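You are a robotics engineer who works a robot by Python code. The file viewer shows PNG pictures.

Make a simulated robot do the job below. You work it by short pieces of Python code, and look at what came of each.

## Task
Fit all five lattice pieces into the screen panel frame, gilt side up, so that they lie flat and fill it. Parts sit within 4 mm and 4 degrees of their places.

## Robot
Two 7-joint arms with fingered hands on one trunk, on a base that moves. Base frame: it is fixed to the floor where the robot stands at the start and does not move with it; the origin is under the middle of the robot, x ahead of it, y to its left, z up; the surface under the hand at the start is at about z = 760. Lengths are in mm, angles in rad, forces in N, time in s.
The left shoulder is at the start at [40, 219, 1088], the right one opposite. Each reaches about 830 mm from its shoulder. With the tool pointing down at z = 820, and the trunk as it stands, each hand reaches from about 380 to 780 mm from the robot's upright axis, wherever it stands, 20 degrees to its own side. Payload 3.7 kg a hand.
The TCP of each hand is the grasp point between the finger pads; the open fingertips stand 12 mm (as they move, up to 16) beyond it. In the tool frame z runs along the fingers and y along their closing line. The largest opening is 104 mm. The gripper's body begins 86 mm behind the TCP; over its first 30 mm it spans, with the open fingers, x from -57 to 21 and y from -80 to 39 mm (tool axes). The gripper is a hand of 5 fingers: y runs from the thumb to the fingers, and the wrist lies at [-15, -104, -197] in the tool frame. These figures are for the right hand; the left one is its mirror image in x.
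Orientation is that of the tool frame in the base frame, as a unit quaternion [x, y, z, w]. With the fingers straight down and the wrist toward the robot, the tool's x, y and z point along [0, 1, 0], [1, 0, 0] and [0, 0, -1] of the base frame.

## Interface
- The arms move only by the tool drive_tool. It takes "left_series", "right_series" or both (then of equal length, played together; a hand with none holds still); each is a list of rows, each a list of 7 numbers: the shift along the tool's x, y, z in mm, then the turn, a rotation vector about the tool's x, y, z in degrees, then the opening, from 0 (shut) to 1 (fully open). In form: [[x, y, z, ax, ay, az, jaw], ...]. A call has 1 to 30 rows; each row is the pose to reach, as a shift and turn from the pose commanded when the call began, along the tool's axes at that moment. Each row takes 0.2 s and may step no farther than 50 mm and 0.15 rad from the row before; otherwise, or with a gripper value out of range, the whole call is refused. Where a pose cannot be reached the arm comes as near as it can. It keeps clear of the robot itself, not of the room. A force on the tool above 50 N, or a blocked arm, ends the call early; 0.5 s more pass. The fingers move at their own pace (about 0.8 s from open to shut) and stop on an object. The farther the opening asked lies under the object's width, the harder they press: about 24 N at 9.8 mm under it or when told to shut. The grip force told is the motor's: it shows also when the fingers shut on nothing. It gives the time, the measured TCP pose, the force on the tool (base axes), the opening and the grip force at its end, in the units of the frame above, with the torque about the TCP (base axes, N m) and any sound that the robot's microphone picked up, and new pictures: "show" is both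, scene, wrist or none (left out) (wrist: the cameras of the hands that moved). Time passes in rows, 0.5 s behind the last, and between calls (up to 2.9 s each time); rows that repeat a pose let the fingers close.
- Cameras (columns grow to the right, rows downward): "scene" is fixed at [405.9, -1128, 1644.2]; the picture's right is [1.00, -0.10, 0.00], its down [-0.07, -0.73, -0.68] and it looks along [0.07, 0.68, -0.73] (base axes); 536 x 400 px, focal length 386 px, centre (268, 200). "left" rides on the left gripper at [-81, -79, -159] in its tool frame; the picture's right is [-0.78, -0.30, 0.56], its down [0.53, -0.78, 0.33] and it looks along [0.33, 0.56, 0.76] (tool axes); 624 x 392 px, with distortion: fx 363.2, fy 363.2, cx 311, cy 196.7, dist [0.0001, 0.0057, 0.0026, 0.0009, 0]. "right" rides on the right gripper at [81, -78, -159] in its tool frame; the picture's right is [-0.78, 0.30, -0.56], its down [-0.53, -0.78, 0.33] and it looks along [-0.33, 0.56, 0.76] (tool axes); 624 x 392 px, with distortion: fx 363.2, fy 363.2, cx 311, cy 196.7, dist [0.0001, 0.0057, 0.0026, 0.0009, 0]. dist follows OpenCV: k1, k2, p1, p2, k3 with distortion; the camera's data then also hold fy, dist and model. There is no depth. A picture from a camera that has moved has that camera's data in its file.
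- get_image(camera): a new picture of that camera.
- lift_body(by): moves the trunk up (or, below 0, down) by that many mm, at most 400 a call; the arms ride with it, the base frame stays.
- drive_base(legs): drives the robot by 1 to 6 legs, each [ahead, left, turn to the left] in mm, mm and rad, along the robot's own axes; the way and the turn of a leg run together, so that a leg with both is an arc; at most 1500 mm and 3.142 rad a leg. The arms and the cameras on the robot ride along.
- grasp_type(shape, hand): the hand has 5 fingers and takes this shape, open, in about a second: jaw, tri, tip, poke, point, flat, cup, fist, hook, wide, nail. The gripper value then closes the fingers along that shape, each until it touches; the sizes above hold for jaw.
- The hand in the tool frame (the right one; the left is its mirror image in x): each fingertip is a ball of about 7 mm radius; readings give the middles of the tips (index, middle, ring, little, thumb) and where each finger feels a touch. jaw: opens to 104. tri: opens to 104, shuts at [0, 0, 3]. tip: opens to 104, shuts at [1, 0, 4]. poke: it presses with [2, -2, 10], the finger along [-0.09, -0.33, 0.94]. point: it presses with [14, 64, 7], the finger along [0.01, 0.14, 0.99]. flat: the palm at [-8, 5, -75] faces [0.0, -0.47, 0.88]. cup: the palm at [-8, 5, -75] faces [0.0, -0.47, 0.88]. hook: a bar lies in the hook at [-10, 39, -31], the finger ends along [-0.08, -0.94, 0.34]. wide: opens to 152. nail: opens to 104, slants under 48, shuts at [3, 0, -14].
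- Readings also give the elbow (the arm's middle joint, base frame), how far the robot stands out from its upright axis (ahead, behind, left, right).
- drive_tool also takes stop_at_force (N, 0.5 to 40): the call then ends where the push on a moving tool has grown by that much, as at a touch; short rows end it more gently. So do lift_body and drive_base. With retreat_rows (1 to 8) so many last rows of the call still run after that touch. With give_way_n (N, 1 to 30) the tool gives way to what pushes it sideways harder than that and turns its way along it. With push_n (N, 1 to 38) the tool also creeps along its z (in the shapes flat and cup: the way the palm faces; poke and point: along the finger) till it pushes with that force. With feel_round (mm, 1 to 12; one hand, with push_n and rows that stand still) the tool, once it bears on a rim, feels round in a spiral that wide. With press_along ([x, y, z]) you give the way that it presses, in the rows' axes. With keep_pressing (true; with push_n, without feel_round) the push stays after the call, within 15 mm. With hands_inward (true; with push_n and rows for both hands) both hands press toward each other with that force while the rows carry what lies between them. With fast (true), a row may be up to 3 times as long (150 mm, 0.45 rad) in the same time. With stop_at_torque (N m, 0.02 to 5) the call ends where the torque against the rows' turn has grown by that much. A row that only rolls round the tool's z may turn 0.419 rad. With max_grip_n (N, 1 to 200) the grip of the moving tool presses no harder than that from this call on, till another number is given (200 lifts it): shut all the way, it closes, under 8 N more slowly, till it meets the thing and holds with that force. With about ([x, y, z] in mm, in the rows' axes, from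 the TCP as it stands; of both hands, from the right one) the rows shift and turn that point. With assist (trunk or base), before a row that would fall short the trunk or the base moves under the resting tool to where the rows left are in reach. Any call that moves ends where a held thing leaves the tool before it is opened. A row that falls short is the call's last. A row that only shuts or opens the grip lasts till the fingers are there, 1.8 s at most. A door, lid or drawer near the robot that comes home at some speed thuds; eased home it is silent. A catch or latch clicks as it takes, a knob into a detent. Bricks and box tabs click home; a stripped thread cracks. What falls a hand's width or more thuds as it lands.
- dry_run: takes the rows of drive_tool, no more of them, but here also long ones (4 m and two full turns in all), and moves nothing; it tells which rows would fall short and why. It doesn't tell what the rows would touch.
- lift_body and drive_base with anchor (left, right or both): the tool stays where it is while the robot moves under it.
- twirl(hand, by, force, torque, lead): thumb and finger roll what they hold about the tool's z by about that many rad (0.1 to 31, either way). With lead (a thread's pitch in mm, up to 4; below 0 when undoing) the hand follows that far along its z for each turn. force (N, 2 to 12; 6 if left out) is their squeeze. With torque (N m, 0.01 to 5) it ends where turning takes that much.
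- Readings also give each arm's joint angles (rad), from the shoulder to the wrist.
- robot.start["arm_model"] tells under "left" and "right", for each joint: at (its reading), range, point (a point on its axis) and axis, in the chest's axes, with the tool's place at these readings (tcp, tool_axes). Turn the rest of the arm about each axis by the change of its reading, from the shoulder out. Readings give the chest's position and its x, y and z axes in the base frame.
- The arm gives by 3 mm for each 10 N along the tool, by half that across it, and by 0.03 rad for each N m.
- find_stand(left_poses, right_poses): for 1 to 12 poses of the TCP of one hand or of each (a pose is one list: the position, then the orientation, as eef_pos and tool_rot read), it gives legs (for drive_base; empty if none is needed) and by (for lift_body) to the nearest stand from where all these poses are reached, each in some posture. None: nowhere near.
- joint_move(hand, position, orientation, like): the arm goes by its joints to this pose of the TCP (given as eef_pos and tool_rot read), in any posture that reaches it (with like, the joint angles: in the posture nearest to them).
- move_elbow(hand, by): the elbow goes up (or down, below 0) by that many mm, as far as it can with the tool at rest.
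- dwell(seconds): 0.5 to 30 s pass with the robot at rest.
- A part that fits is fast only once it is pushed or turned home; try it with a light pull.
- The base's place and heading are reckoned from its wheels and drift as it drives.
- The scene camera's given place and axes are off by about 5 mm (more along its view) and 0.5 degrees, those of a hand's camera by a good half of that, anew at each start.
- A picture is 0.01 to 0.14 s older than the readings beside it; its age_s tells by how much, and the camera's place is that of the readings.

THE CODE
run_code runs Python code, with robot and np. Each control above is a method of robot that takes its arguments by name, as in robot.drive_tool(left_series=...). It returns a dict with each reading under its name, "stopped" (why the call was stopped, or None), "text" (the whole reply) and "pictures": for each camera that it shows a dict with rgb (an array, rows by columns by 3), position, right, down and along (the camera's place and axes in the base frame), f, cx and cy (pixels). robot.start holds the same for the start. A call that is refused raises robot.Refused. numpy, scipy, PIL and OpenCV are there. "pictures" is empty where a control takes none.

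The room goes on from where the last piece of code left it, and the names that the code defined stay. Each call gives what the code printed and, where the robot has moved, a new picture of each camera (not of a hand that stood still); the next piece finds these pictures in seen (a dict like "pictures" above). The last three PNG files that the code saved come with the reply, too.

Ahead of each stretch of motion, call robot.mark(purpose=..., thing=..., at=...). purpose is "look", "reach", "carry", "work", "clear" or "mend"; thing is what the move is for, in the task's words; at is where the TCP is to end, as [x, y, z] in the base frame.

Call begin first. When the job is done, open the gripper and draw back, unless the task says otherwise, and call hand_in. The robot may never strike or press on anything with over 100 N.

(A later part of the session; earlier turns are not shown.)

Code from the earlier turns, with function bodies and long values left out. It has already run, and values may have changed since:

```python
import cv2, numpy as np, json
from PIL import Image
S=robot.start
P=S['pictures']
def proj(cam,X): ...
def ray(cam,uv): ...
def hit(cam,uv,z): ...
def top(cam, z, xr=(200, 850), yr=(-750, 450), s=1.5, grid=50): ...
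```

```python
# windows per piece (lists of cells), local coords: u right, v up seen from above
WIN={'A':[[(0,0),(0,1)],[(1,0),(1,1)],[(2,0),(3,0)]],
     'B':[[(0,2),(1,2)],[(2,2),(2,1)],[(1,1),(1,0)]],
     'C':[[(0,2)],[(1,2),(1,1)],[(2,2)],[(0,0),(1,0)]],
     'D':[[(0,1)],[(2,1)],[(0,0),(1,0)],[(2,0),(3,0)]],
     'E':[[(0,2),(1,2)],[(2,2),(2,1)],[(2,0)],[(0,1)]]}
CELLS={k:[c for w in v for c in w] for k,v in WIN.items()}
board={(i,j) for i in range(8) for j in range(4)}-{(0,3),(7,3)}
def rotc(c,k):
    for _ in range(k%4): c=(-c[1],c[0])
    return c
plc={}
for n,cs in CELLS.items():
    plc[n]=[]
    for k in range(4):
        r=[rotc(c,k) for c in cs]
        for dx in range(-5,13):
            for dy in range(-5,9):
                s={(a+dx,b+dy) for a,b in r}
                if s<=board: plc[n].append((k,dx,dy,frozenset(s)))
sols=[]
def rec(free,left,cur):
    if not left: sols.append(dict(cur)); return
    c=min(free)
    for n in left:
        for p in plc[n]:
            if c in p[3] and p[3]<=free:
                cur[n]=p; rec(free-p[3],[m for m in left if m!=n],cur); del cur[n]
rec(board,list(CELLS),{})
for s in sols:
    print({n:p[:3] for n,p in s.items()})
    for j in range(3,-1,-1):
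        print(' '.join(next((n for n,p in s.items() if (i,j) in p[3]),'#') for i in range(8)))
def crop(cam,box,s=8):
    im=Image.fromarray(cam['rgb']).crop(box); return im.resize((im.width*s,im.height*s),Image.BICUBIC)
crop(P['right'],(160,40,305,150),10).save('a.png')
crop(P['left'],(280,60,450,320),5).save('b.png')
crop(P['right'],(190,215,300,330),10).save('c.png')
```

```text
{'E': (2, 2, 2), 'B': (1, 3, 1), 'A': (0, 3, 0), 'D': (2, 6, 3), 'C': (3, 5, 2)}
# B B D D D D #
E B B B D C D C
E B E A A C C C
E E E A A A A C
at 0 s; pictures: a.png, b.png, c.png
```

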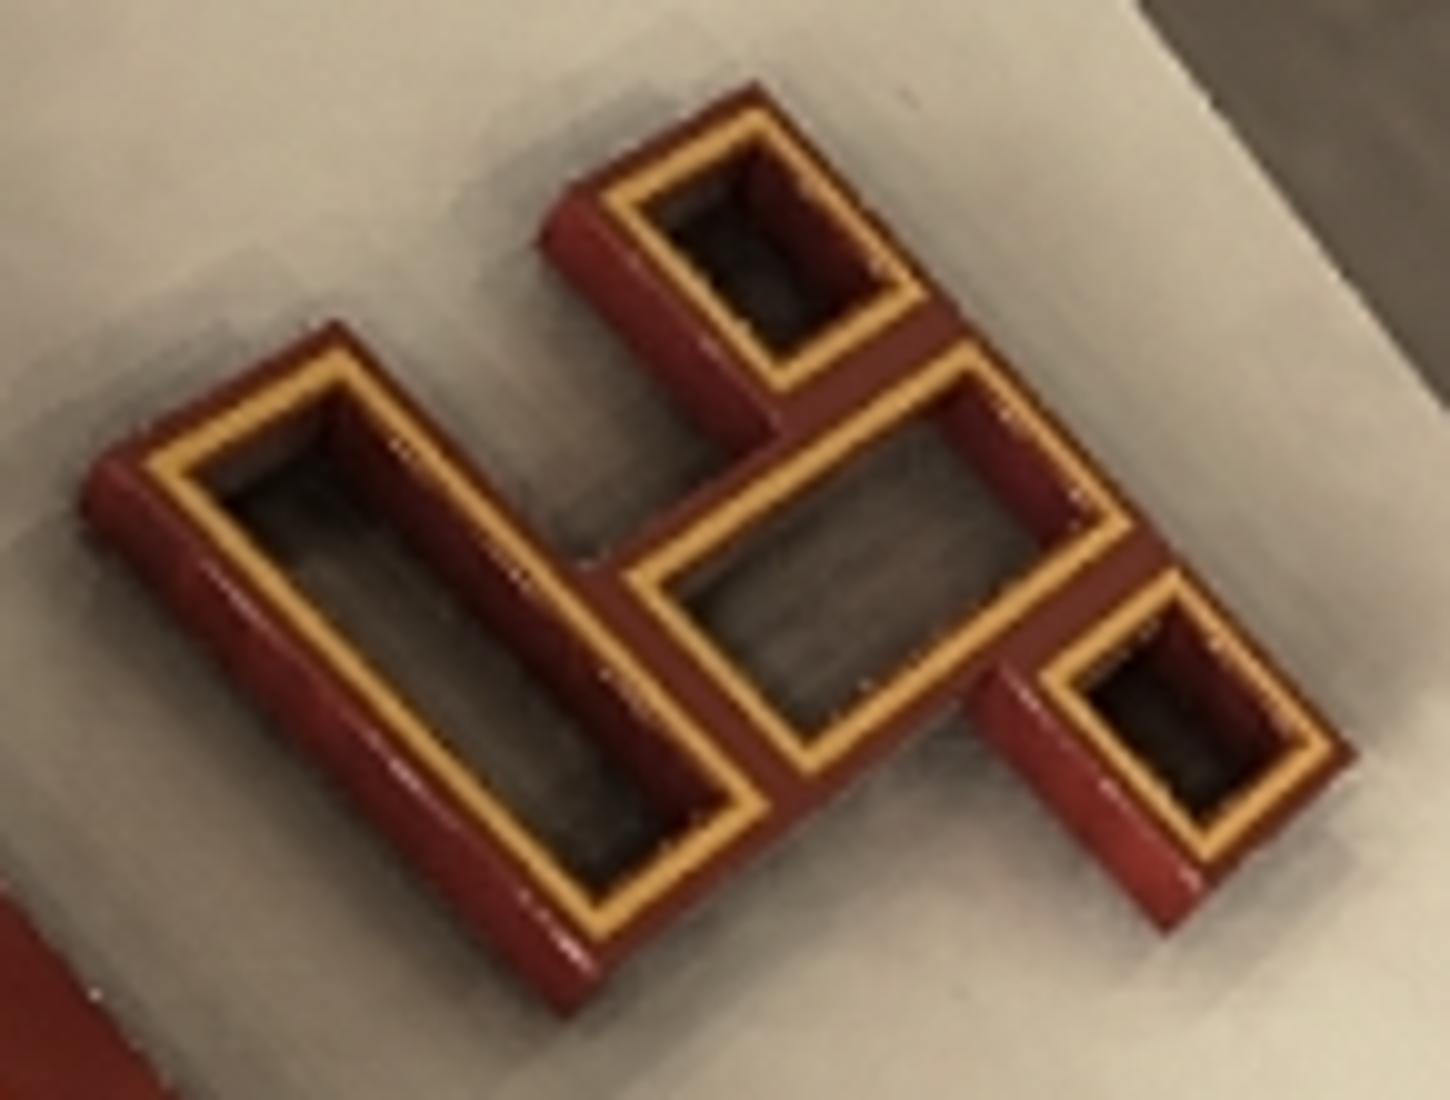

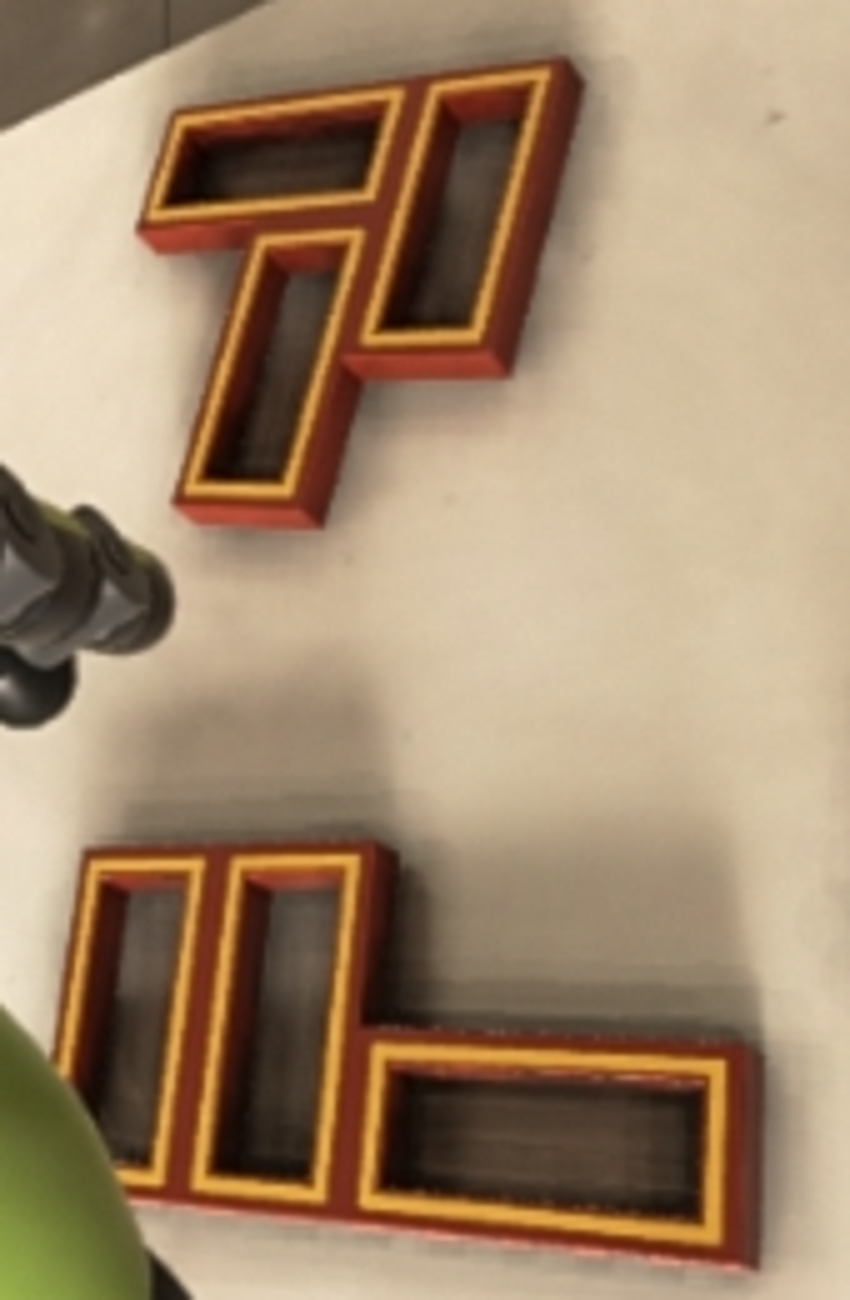

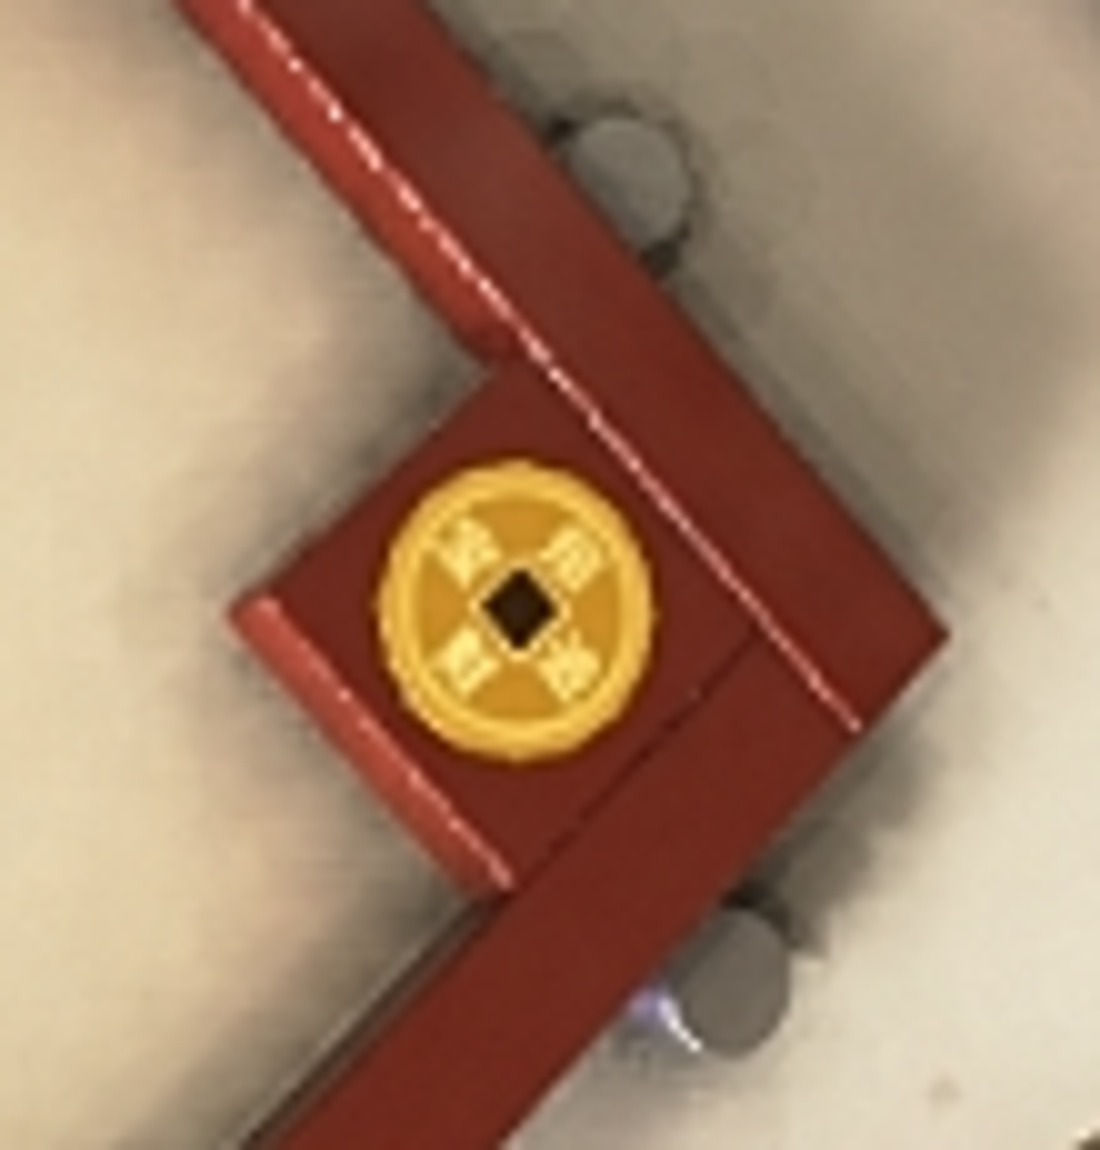

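```python
from scipy.spatial.transform import Rotation as Rot
from scipy.optimize import least_squares
from scipy.ndimage import map_coordinates
SOL={n:p[:3] for n,p in sols[0].items()}
def smp(cam,u,v): return cam['rgb'][v-1:v+2,u-1:u+2].reshape(-1,3).mean(0)
print('right',smp(P['right'],300,160),smp(P['right'],260,275),P['right']['rgb'][108,220],P['right']['rgb'][130,216])
def goldness(rgb):
    f=rgb.astype(float)
    R,G,B=f[...,0],f[...,1],f[...,2]
    beige=np.array([205,190,160.]); red=np.array([115,38,30.]); gold=np.array([220,160,70.])
    w=np.cross(beige,red); w/=w@gold
    return f@w
for k in P:
    g=goldness(P[k]['rgb']); Image.fromarray(np.clip(g*200+30,0,255).astype(np.uint8)).resize((g.shape[1]*2,g.shape[0]*2),Image.BICUBIC).save(f'g_{k}.png')
# more frames to average noise (robot at rest)
r=robot.get_image(camera='scene'); print(r.keys(), r['text'][:300])
```

```text
right [222.66666667 212.         185.22222222] [108.66666667  41.66666667  28.66666667] [54 14  5] [151 100  51]
dict_keys(['stopped', 'text', 'taken', 'pictures']) taken
at 0 s; pictures: g_scene.png, g_right.png, g_left.png
```

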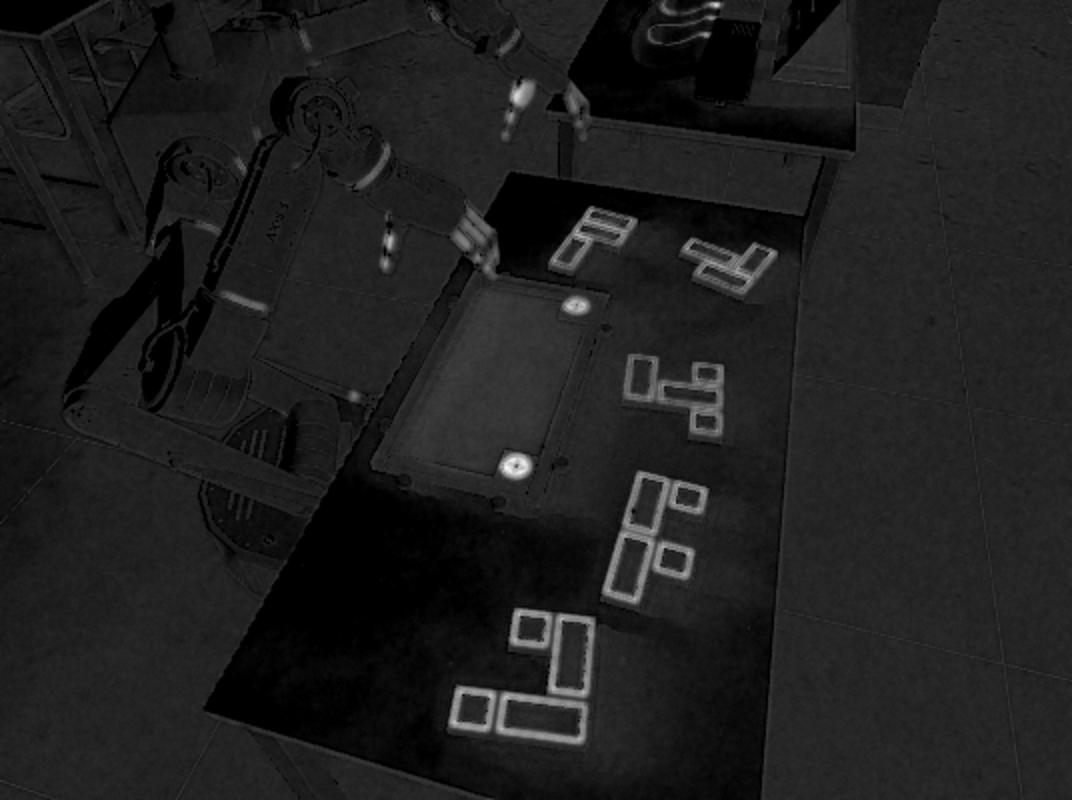

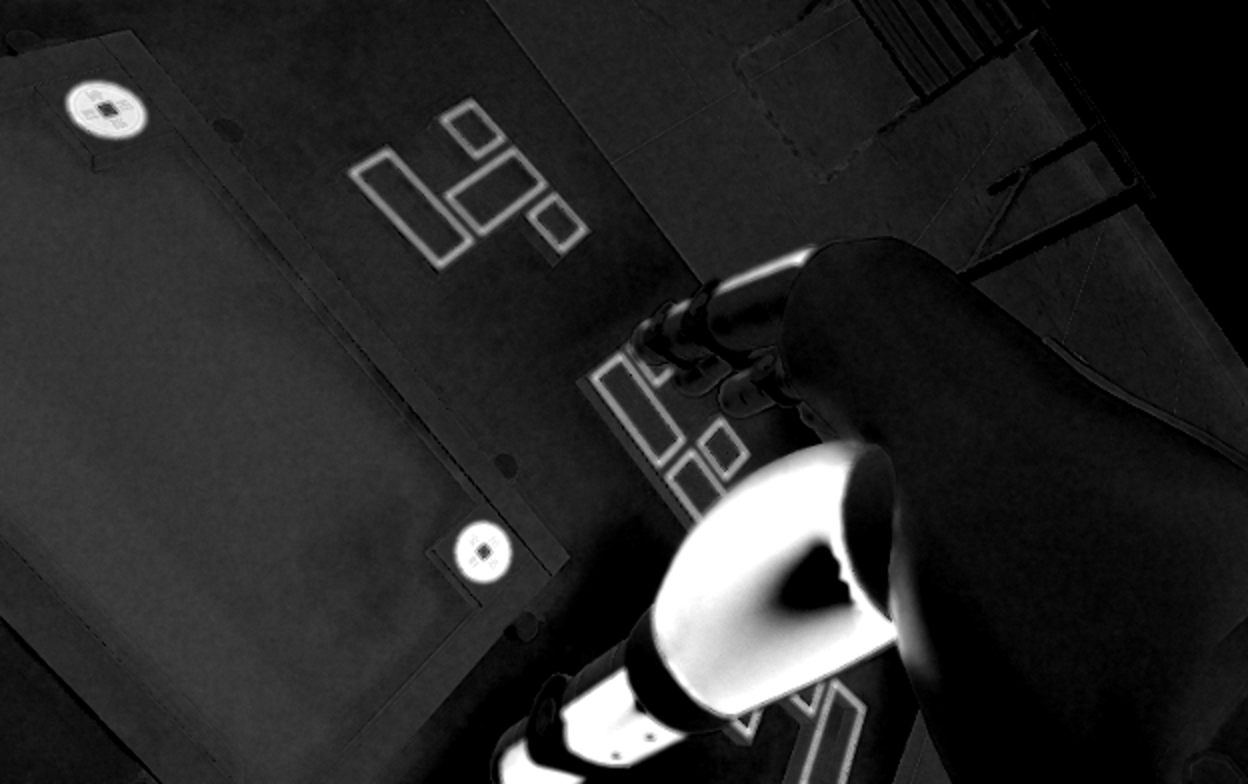

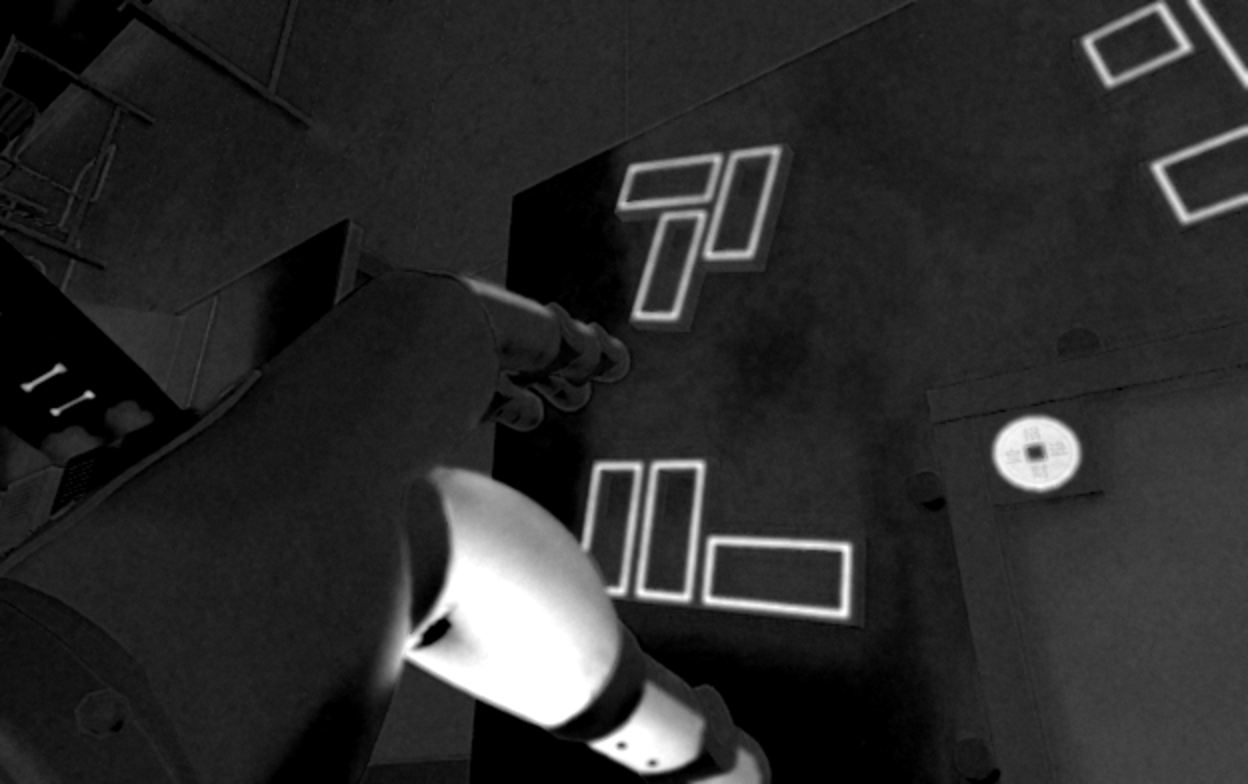

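```python
from scipy.ndimage import gaussian_filter
from scipy.optimize import minimize
GEO=dict(p=52.0,g=6.5,zt=781.0)
def R2(t): c,s=np.cos(t),np.sin(t); return np.array([[c,-s],[s,c]])
def loop_samples(n,step=0.12):
    # returns base (cell units), inset vector (multiplied by g), normal
    Bs=[];Is=[];Ns=[]
    for w in WIN[n]:
        w=np.array(w); lo=w.min(0)-.5; hi=w.max(0)+.5
        for ax in (0,1):
            o=1-ax
            ts=np.arange(lo[ax]+0.26,hi[ax]-0.259,step); ts=ts+((hi[ax]-0.26)-ts[-1])/2
            for side,sg in ((lo[o],1),(hi[o],-1)):
                for t in ts:
                    b=np.zeros(2); b[ax]=t; b[o]=side; i=np.zeros(2); i[o]=sg
                    Bs.append(b);Is.append(i)
    return np.array(Bs),np.array(Is)
LS={n:loop_samples(n) for n in WIN}
def T2(pose,z):
    T=np.eye(4); T[:2,:2]=R2(pose[2]); T[:3,3]=[pose[0],pose[1],z]; return T
def loc_pts(n,geo=None):
    geo=geo or GEO
    b,i=LS[n]; q=b*geo['p']+i*geo['g']; t=np.stack([-i[:,1],i[:,0]],1)
    z=np.zeros((len(q),1)); return np.hstack([q,z]),np.hstack([t,z])
def app(T,q): return q@T[:3,:3].T+T[:3,3]
def greenmask(rgb):
    f=rgb.astype(float); m=(f[...,1]>f[...,0]*1.03+3)&(f[...,1]>f[...,2]+25)
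    return cv2.dilate(m.astype(np.uint8),np.ones((7,7)))>0
def prep(cam):
    if 'gold' not in cam:
        cam['gold']=goldness(cam['rgb']); cam['gm']=greenmask(cam['rgb'])
    return cam
def coarse(cam,n,pose,z,cam2=None,rng=15,dth=6):
    prep(cam); c=cam2 or cam
    g=np.clip(cam['gold'],0,.7)*(~cam['gm']); g=gaussian_filter(g,0.8)
    q,_=loc_pts(n); cm=np.mean(CELLS[n],0)*GEO['p']
    cen=np.array(pose[:2])+R2(pose[2])@cm
    best=None
    d=np.arange(-rng,rng+.1,1.5); DX,DY=np.meshgrid(d,d); D=np.stack([DX.ravel(),DY.ravel(),0*DX.ravel()],1)
    for th in pose[2]+np.radians(np.arange(-dth,dth+.1,1)):
        o=cen-R2(th)@cm
        X=app(T2([o[0],o[1],th],z),q)[None]+D[:,None]
        uv=proj(c,X); sc=map_coordinates(g,[uv[...,1],uv[...,0]],order=1).mean(1)
        j=sc.argmax()
        if best is None or sc[j]>best[0]: best=(sc[j],np.array([o[0]+D[j,0],o[1]+D[j,1],th]))
    return best
def ridge(cam,c,X,Tn,hw_mm=4.5,thr=0.22):
    # X: 3D points, Tn: 3D tangents. returns valid idx, measured uv, normal
    prep(cam)
    uv=proj(c,X); t=proj(c,X+Tn)-uv; t/=np.linalg.norm(t,axis=1,keepdims=True); nn=np.stack([-t[:,1],t[:,0]],1)
    N3=np.cross(Tn,[0,0,1.]); ppm=np.abs(((proj(c,X+N3)-uv)*nn).sum(1))
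    hw=np.maximum(hw_mm*ppm,1.5)
    s=np.linspace(-1,1,25); H,W=cam['gold'].shape
    m=uv.copy(); ok=np.ones(len(X),bool)
    for it in range(4):
        Q=m[:,None]+s[None,:,None]*hw[:,None,None]*nn[:,None]
        pr=np.mean([map_coordinates(cam['gold'],[Q[...,1]+k*t[:,1,None],Q[...,0]+k*t[:,0,None]],order=1,mode='nearest') for k in(-1,0,1)],0)
        pk=pr.max(1); w=np.clip(pr-0.5*pk[:,None],0,None)+1e-9
        m=m+((w*s).sum(1)/w.sum(1)*hw)[:,None]*nn
    ok=(pk>thr)&(pr[:,0]<.7*pk)&(pr[:,-1]<.7*pk)&(Q[...,0].min(1)>1)&(Q[...,0].max(1)<W-2)&(Q[...,1].min(1)>1)&(Q[...,1].max(1)<H-2)
    ok&=map_coordinates(cam['gm'].astype(float),[m[:,1],m[:,0]],order=0,mode='nearest')<.5
    ok&=np.linalg.norm(m-uv,axis=1)<hw
    ok&=((X-c['position'])@c['along'])>30
    return np.where(ok)[0],m[ok],nn[ok]
def fitpiece(cam,n,pose,z,cam2=None,it=3):
    c=cam2 or cam; q,t=loc_pts(n); pose=np.array(pose,float)
    for _ in range(it):
        T=T2(pose,z); idx,m,nn=ridge(cam,c,app(T,q),t@T[:3,:3].T)
        f=lambda p:((proj(c,app(T2(p,z),q[idx]))-m)*nn).sum(1)
        r=least_squares(f,pose,loss='soft_l1',f_scale=.3,x_scale=[1,1,.01]); pose=r.x
    return pose,len(idx),np.sqrt(np.mean(r.fun**2))
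def from_cen(n,wi,xy,deg):
    th=np.radians(deg); o=np.array(xy)-R2(th)@(np.mean(WIN[n][wi],0)*GEO['p']); return np.array([o[0],o[1],th])
init={'A':from_cen('A',2,(577,38),-119.4),'B':from_cen('B',0,(905,-15),-132),'C':from_cen('C',3,(652,-295),-104),'D':from_cen('D',2,(612,-530),-113),'E':from_cen('E',0,(486,-735),-100)}
vis={'scene':'ABCDE','right':'CD','left':'ABC'}
per={}
for k in vis:
    for n in vis[k]:
        sc,p0=coarse(P[k],n,init[n],781,rng=21)
        p,c,e=fitpiece(P[k],n,p0,781); per[k,n]=p
        print(k,n,round(sc,2),p[:2].round(1),np.degrees(p[2]).round(2),c,round(e,2))
```

```text
scene A 0.36 [647.7 142.9] -120.91 57 0.64
scene B 0.35 [850.6  60.8] -130.35 51 0.4
scene C 0.33 [ 656.7 -275.2] -105.6 33 0.24
scene D 0.47 [ 623.7 -512. ] -113.43 88 0.18
scene E 0.52 [ 389.7 -691. ] -102.73 112 0.17
right C 0.48 [ 658.3 -258.1] -105.17 112 0.17
right D 0.38 [ 625.1 -498. ] -113.29 81 0.14
left A 0.63 [635.4 158.4] -119.99 101 0.92
left B 0.59 [836.8  78.7] -129.36 106 0.63
left C 0.25 [ 646.  -259.6] -104.57 40 0.74
at 0 s; pictures: none, as the robot has not moved
```

```python
def corr(cam,d,e=None):
    # d: 6 vector in camera frame (mm, deg)
    R=np.stack([cam['right'],cam['down'],cam['along']],1)
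    U,_,Vt=np.linalg.svd(R); R=U@Vt
    pos=cam['position']+R@d[:3]; R=R@Rot.from_rotvec(np.radians(d[3:])).as_matrix()
    if e is not None:
        pos=pos+e[:3]; R=Rot.from_rotvec(np.radians(e[3:])).as_matrix()@R
    c={k:cam[k] for k in('f','cx','cy','fy','dist') if k in cam}
    c.update(position=pos,right=R[:,0],down=R[:,1],along=R[:,2],rgb=cam['rgb']); return c
def coin_center(cam,uv0,rad):
    prep(cam); g=cam['gold']; m=(g>0.5).astype(np.uint8)
    up=cv2.resize(g.astype(np.float32),None,fx=4,fy=4,interpolation=cv2.INTER_LINEAR)
    u0,v0=int(uv0[0]*4),int(uv0[1]*4); r=int(rad*4)
    sub=up[max(0,v0-r):v0+r,max(0,u0-r):u0+r]
    th=0.5*np.percentile(sub[sub>.4],70)+.05
    cs,_=cv2.findContours((sub>th).astype(np.uint8),cv2.RETR_EXTERNAL,cv2.CHAIN_APPROX_NONE)
    c=max(cs,key=cv2.contourArea)[:,0].astype(float)+[max(0,u0-r),max(0,v0-r)]
    return (c+.5)/4-.5
coins={('scene',0):coin_center(P['scene'],(288,153),12),('scene',1):coin_center(P['scene'],(258,233),12),
       ('right',0):coin_center(P['right'],(53,55),28),('right',1):coin_center(P['right'],(242,276),24),('left',0):coin_center(P['left'],(518,227),30)}
obs={}
for k in vis:
    for n in vis[k]:
        q,t=loc_pts(n); T=T2(per[k,n],781); obs[k,n]=ridge(P[k],P[k],app(T,q),t@T[:3,:3].T,hw_mm=5.5)
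names='ABCDE'; cams=['scene','right','left']
def unpack(x):
    geo=dict(p=x[0],g=x[1],zt=x[2]); poses={n:x[3+3*i:6+3*i] for i,n in enumerate(names)}
    cd={k:x[18+6*i:24+6*i] for i,k in enumerate(cams)}
    return geo,poses,cd,x[36:42]
def res(x,show=False):
    geo,poses,cd,co=unpack(x); out=[]
    C={k:corr(P[k],cd[k]) for k in cams}
    for (k,n),(idx,m,nn) in obs.items():
        q,_=loc_pts(n,geo); r=((proj(C[k],app(T2(poses[n],geo['zt']),q[idx]))-m)*nn).sum(1); out.append(r/0.4)
        if show: print(k,n,len(r),r.std().round(2))
    for (k,j),c in coins.items():
        X=hit(C[k],c[::max(1,len(c)//24)],co[4]); r=np.linalg.norm(X[:,:2]-co[2*j:2*j+2],axis=1); r=r-r.mean(); out.append(r/0.5)
        if show: print(k,j,r.std().round(2),np.linalg.norm(X[:,:2]-co[2*j:2*j+2],axis=1).mean().round(2))
    for k in cams:
        s=np.array([3,3,6,.35,.35,.35])*(1 if k=='scene' else .6); out.append(cd[k]/s)
    out.append([(geo['zt']-781)/10,co[5]])
    return np.concatenate(out)
x0=np.concatenate([[52,6.5,781],*[per['scene',n] for n in names],np.zeros(18),[570,-108,443,-450,781,0]])
for it in range(3):
    r=least_squares(res,x0,x_scale='jac',loss='soft_l1',f_scale=2); x0=r.x
    geo,poses,cd,co=unpack(x0)
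    for (k,n) in obs:
        q,t=loc_pts(n,geo); T=T2(poses[n],geo['zt']); obs[k,n]=ridge(P[k],corr(P[k],cd[k]),app(T,q),t@T[:3,:3].T)
r=least_squares(res,x0,x_scale='jac',loss='soft_l1',f_scale=2); x0=r.x
geo,poses,cd,co=unpack(x0); res(x0,True)
sd=np.sqrt(np.diag(np.linalg.inv(r.jac.T@r.jac)))
print(geo,sd[:3]); 
for n in names: print(n,poses[n][:2].round(1),np.degrees(poses[n][2]).round(2))
print(sd[3:18].round(2))
for k in cams: print(k,cd[k].round(2))
print(co,np.linalg.norm(co[:2]-co[2:4])/7,np.degrees(np.arctan2(co[3]-co[1],co[2]-co[0])))
```

```text
scene A 56 0.59
scene B 57 0.54
scene C 32 0.17
scene D 88 0.13
scene E 112 0.09
right C 112 0.09
right D 81 0.13
left A 101 0.07
left B 108 0.09
left C 40 0.07
scene 0 0.98 21.27
scene 1 0.47 21.3
right 0 0.14 19.64
right 1 0.19 19.66
left 0 0.18 19.8
{'p': np.float64(51.63274108644742), 'g': np.float64(6.5726231853642725), 'zt': np.float64(777.976768417949)} [0.31246168 0.05382237 3.03297901]
A [640.1 163. ] -120.16
B [846.2  80.3] -129.98
C [ 651.8 -260.8] -105.14
D [ 619.6 -499.5] -113.09
E [ 387.2 -681. ] -102.39
[2.74 3.14 0.   3.64 2.85 0.   2.49 1.66 0.   2.33 2.05 0.   1.85 2.73
 0.  ]
scene [-1.98  1.2   9.76  0.4  -0.21 -0.31]
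right [-0.23  1.51  3.06 -0.41 -0.2  -0.26]
left [-2.4  -1.59 -2.3   0.02 -0.15  0.06]
[ 565.11979118 -109.7736039   436.642025   -448.33485208  782.80830606
    0.        ] 51.73130248347538 -110.78083251856549
at 0 s; pictures: none, as the robot has not moved
```

```python
GEO.update(geo); CD=dict(cd); POSE={n:poses[n].copy() for n in names}
thF=np.arctan2(co[3]-co[1],co[2]-co[0]); cF=(co[:2]+co[2:4])/2
FR=np.array([*(cF-R2(thF)@(np.array([3.5,3])*GEO['p'])),thF]); print(FR)
def rect(c,T,ur,vr,s=6,lines=True):
    U=ur[0]+(np.arange(int((ur[1]-ur[0])*s))+.5)/s; V=vr[1]-(np.arange(int((vr[1]-vr[0])*s))+.5)/s
    VV,UU=np.meshgrid(V,U,indexing='ij'); X=app(T,np.stack([UU,VV,0*UU],-1))
    uv=proj(c,X).astype(np.float32); im=np.ascontiguousarray(cv2.remap(c['rgb'],uv[...,0],uv[...,1],cv2.INTER_CUBIC))
    im[((X-c['position'])@c['along'])<=0]=0
    if lines:
        p=GEO['p']
        for i in range(-2,10):
            cc=int(((i-.5)*p-ur[0])*s); rr=int((vr[1]-(i-.5)*p)*s)
            if 0<=cc<im.shape[1]: im[::3,cc]=(0,255,255)
            if 0<=rr<im.shape[0]: im[rr,::3]=(0,255,255)
    return im
cl=corr(P['left'],CD['left']); cr=corr(P['right'],CD['right'])
Image.fromarray(rect(cl,T2(POSE['A'],GEO['zt']),(-40,200),(-45,95),7)).save('a.png')
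Image.fromarray(rect(cr,T2(POSE['C'],GEO['zt']),(-45,145),(-55,145),6)).save('b.png')
Image.fromarray(rect(cr,T2(FR,co[4]),(-60,420),(-60,215),3.8)).save('c.png')
```

```text
[420.17617013 -55.13913414  -1.93349028]
at 0 s; pictures: a.png, b.png, c.png
```

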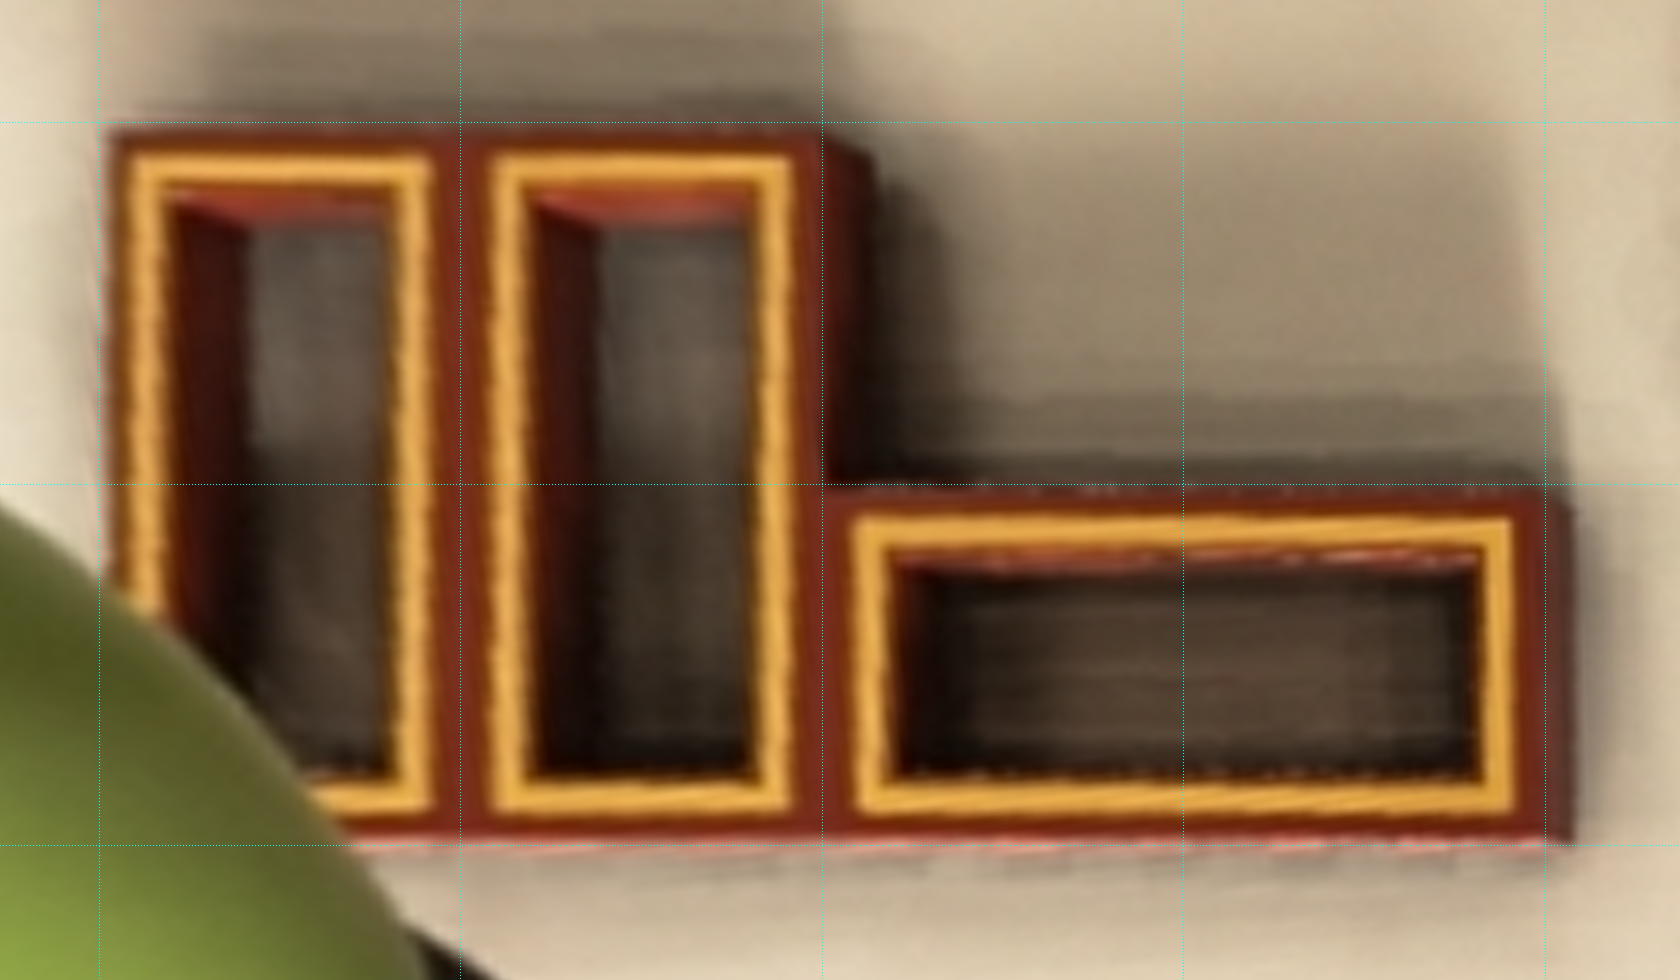

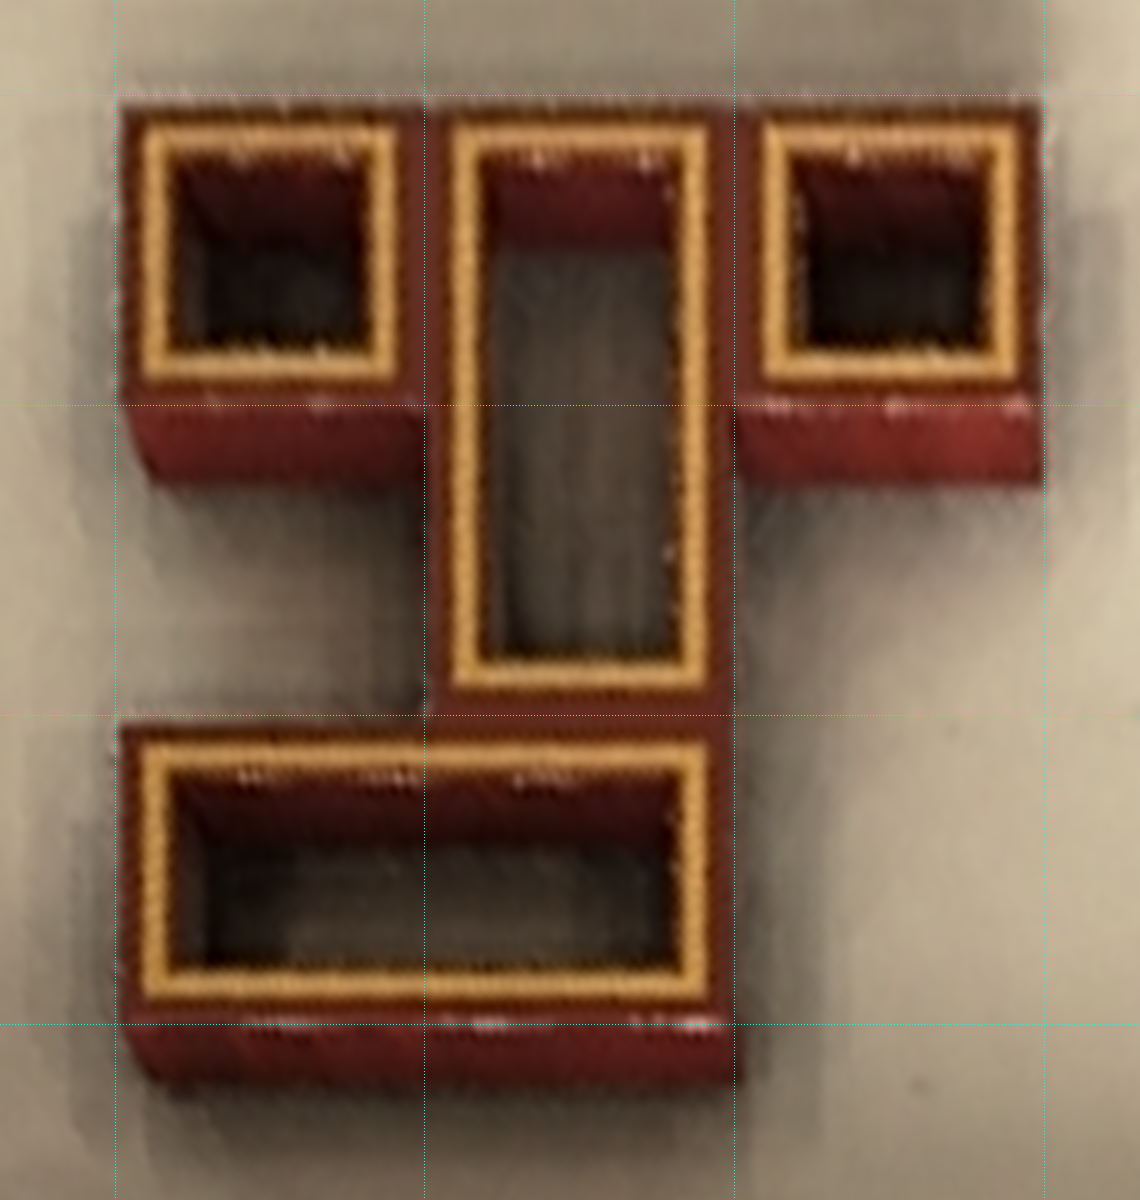

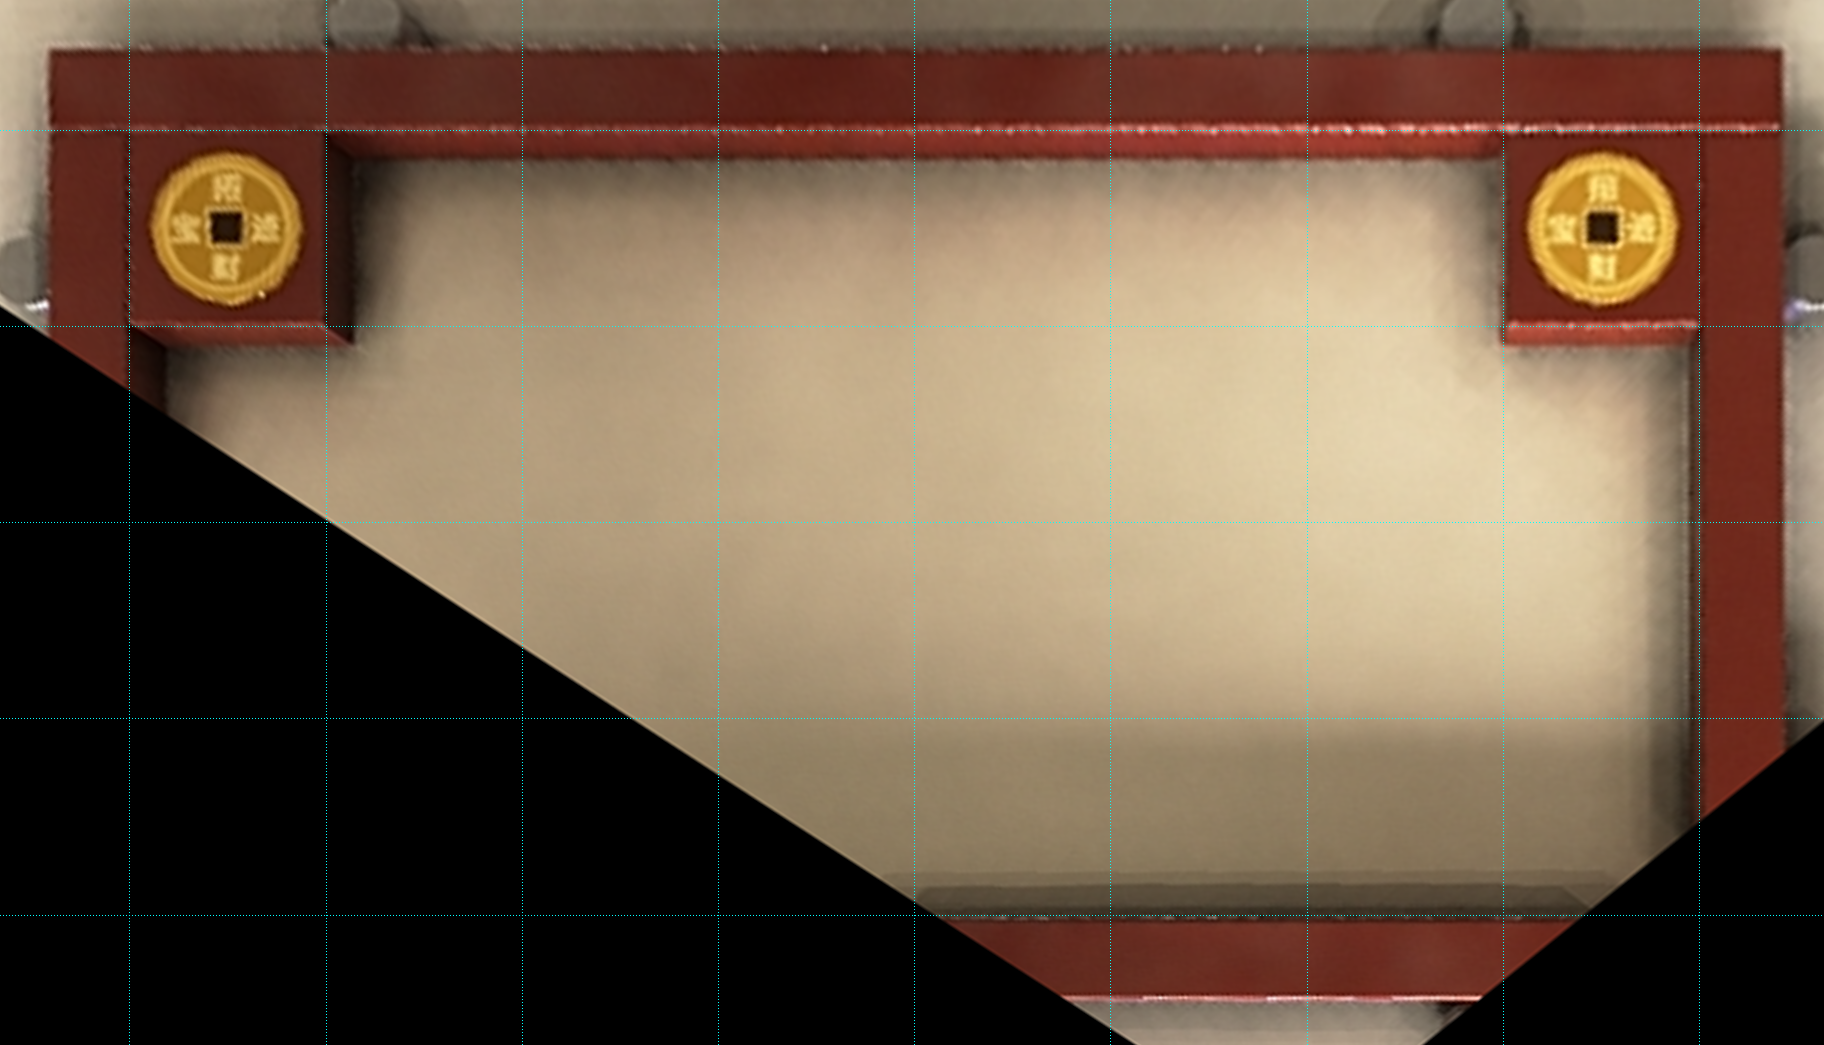

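```python
AM=S['arm_model']
def rodr(a,t):
    K=np.array([[0,-a[2],a[1]],[a[2],0,-a[0]],[-a[1],a[0],0]]); return np.eye(3)+np.sin(t)*K+(1-np.cos(t))*K@K
ARM={}
for h in('left','right'):
    m=AM[h]; ax=np.array(m['axis']); ax/=np.linalg.norm(ax,axis=1,keepdims=True)
    Rt=np.array(m['tool_axes']).T; U,_,Vt=np.linalg.svd(Rt)
    ARM[h]=dict(q0=np.array(m['at']),rng=np.array(m['range']),pt=np.array(m['point']),ax=ax,tcp=np.array(m['tcp']),R=U@Vt)
def fk(h,q,full=False):
    a=ARM[h]; R=np.eye(3); t=np.zeros(3); ps=[];axs=[]
    for i in range(7):
        ps.append(R@a['pt'][i]+t); axs.append(R@a['ax'][i])
        Ri=rodr(a['ax'][i],q[i]-a['q0'][i]); t=t+R@(a['pt'][i]-Ri@a['pt'][i]); R=R@Ri
    p=R@a['tcp']+t; Rt=R@a['R']
    return (p,Rt,np.array(ps),np.array(axs)) if full else (p,Rt)
def ik(h,p,R,q,iters=60,marg=0.03):
    a=ARM[h]; q=np.array(q,float); lo=a['rng'][:,0]+marg; hi=a['rng'][:,1]-marg
    for _ in range(iters):
        pp,RR,ps,axs=fk(h,q,True)
        e=np.concatenate([(p-pp)/300,Rot.from_matrix(R@RR.T).as_rotvec()])
        if np.linalg.norm(e)<2e-4: return q,True
        J=np.vstack([np.cross(axs,pp-ps).T/300,axs.T])
        W=np.ones(7)
        for k in range(3):
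            Jw=J*W; dq=W*(Jw.T@np.linalg.solve(Jw@Jw.T+1e-3*np.eye(6),e))
            bad=((q<=lo+1e-6)&(dq<0))|((q>=hi-1e-6)&(dq>0))
            if not bad.any(): break
            W[bad]=0
        n=np.abs(dq).max(); 
        if n>.3: dq*=.3/n
        q=np.clip(q+dq,lo,hi)
    return q,np.linalg.norm(e)<3e-3
def Rdown(psi):  # psi deg: direction of tool y
    t=np.radians(psi); y=np.array([np.cos(t),np.sin(t),0]); z=np.array([0,0,-1.]); return np.stack([np.cross(y,z),y,z],1)
CH=np.array(S['chest position'])
def yawrange(h,xy,z=775,dz=0):
    p=np.array([xy[0],xy[1],z])-CH-[0,0,dz]
    sg=1 if h=='right' else -1
    best=None
    for ps0 in (0,30*sg,-30*sg,60*sg):
        q=ARM[h]['q0'].copy(); p0,_=fk(h,q)
        for s in np.linspace(0,1,8)[1:]: q,ok=ik(h,p0+(p-p0)*s,Rdown(ps0*s),q)
        if ok: best=(ps0,q);break
    if best is None: return None
    out=[]
    for d in(-1,1):
        ps,q=best
        while abs(ps)<300:
            q2,ok=ik(h,p,Rdown(ps+5*d),q)
            if not ok: break
            ps+=5*d;q=q2
        out.append(ps)
    return out
import time; t0=time.time()
for dz in(0,-120):
  print('dz',dz)
  for x in(700,600,500,400,300):
    print(x,[yawrange('right',(x,y),dz=dz) for y in(150,0,-150,-300,-450,-600,-750)])
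print(time.time()-t0)
```

```text
dz 0
700 [None, [-15, 35], [-50, 45], [-60, 30], [-45, -10], None, None]
600 [[-5, 70], [-70, 95], [-105, 100], [-120, 85], [-110, 50], [-80, -5], None]
500 [[-30, 120], [-125, 165], [-115, 210], [-135, 190], [-175, 105], [-135, 35], None]
400 [[-40, 165], [-75, 250], [-85, 245], [-105, 220], [-240, 185], [-185, 75], [-125, -5]]
300 [[-25, 195], [-45, 280], [50, 295], [20, 250], [-270, 200], [-250, 145], [-160, 15]]
dz -120
700 [None, [-25, 45], [-55, 55], [-70, 40], [-60, 5], None, None]
600 [[-10, 75], [-75, 100], [-110, 110], [-125, 95], [-115, 55], [-90, 5], None]
500 [[-35, 125], [-125, 175], [-135, 210], [-145, 190], [-170, 115], [-140, 45], [-85, -30]]
400 [[-40, 170], [-110, 250], [-110, 245], [-115, 220], [-150, 180], [-185, 85], [-130, 5]]
300 [[-20, 200], [-85, 20], None, [35, 240], [-85, 195], [-115, 120], [-165, 20]]
19.529263496398926
at 0 s; pictures: none, as the robot has not moved
```

```python
cs=corr(P['scene'],CD['scene'])
def side(c,y,xr=(-450,550),zr=(0,1400),s=0.9):
    X=xr[0]+np.arange(int((xr[1]-xr[0])*s))/s; Z=zr[1]-np.arange(int((zr[1]-zr[0])*s))/s
    ZZ,XX=np.meshgrid(Z,X,indexing='ij'); uv=proj(c,np.stack([XX,np.full_like(XX,y),ZZ],-1)).astype(np.float32)
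    im=cv2.remap(c['rgb'],uv[...,0],uv[...,1],cv2.INTER_CUBIC); im=np.ascontiguousarray((255*(im/255.)**.6).astype(np.uint8))
    for x in range(-400,550,100):
        cc=int((x-xr[0])*s); im[::4,cc]=(0,255,255); cv2.putText(im,str(x),(cc,12),0,.4,(255,255,0),1)
    for z in range(100,1400,100):
        rr=int((zr[1]-z)*s); im[rr,::4]=(0,255,255); cv2.putText(im,str(z),(0,rr),0,.4,(255,255,0),1)
    return im
Image.fromarray(side(cs,-80)).save('a.png')
im=crop(P['scene'],(10,0,240,320),5); Image.fromarray((255*(np.array(im)/255.)**.6).astype(np.uint8)).save('b.png')
for uv in[(102,354),(255,86),(401,108),(380,399)]:
    X=hit(cs,np.array(uv,float),762); print(uv,X.round(0),'n,l',(X[:2]@[.935,-.355]).round(0),(X[:2]@[.355,.935]).round(0))
print(robot.find_stand(right_poses=[[608,-570,775,*Rot.from_matrix(Rdown(-90)).as_quat()]]))
```

```text
(102, 354) [  63. -748.  762.] n,l 324.0 -677.0
(255, 86) [484. 366. 762.] n,l 323.0 514.0
(401, 108) [1055.  148.  762.] n,l 934.0 513.0
(380, 399) [ 661. -897.  762.] n,l 937.0 -604.0
{'stopped': None, 'text': 'legs: [[150.0, 0.0, 0.0]]\nby: 0.0', 'legs': [[150.0, 0.0, 0.0]], 'by': 0.0, 'pictures': {}}
at 0 s; pictures: scene, a.png, b.png
```

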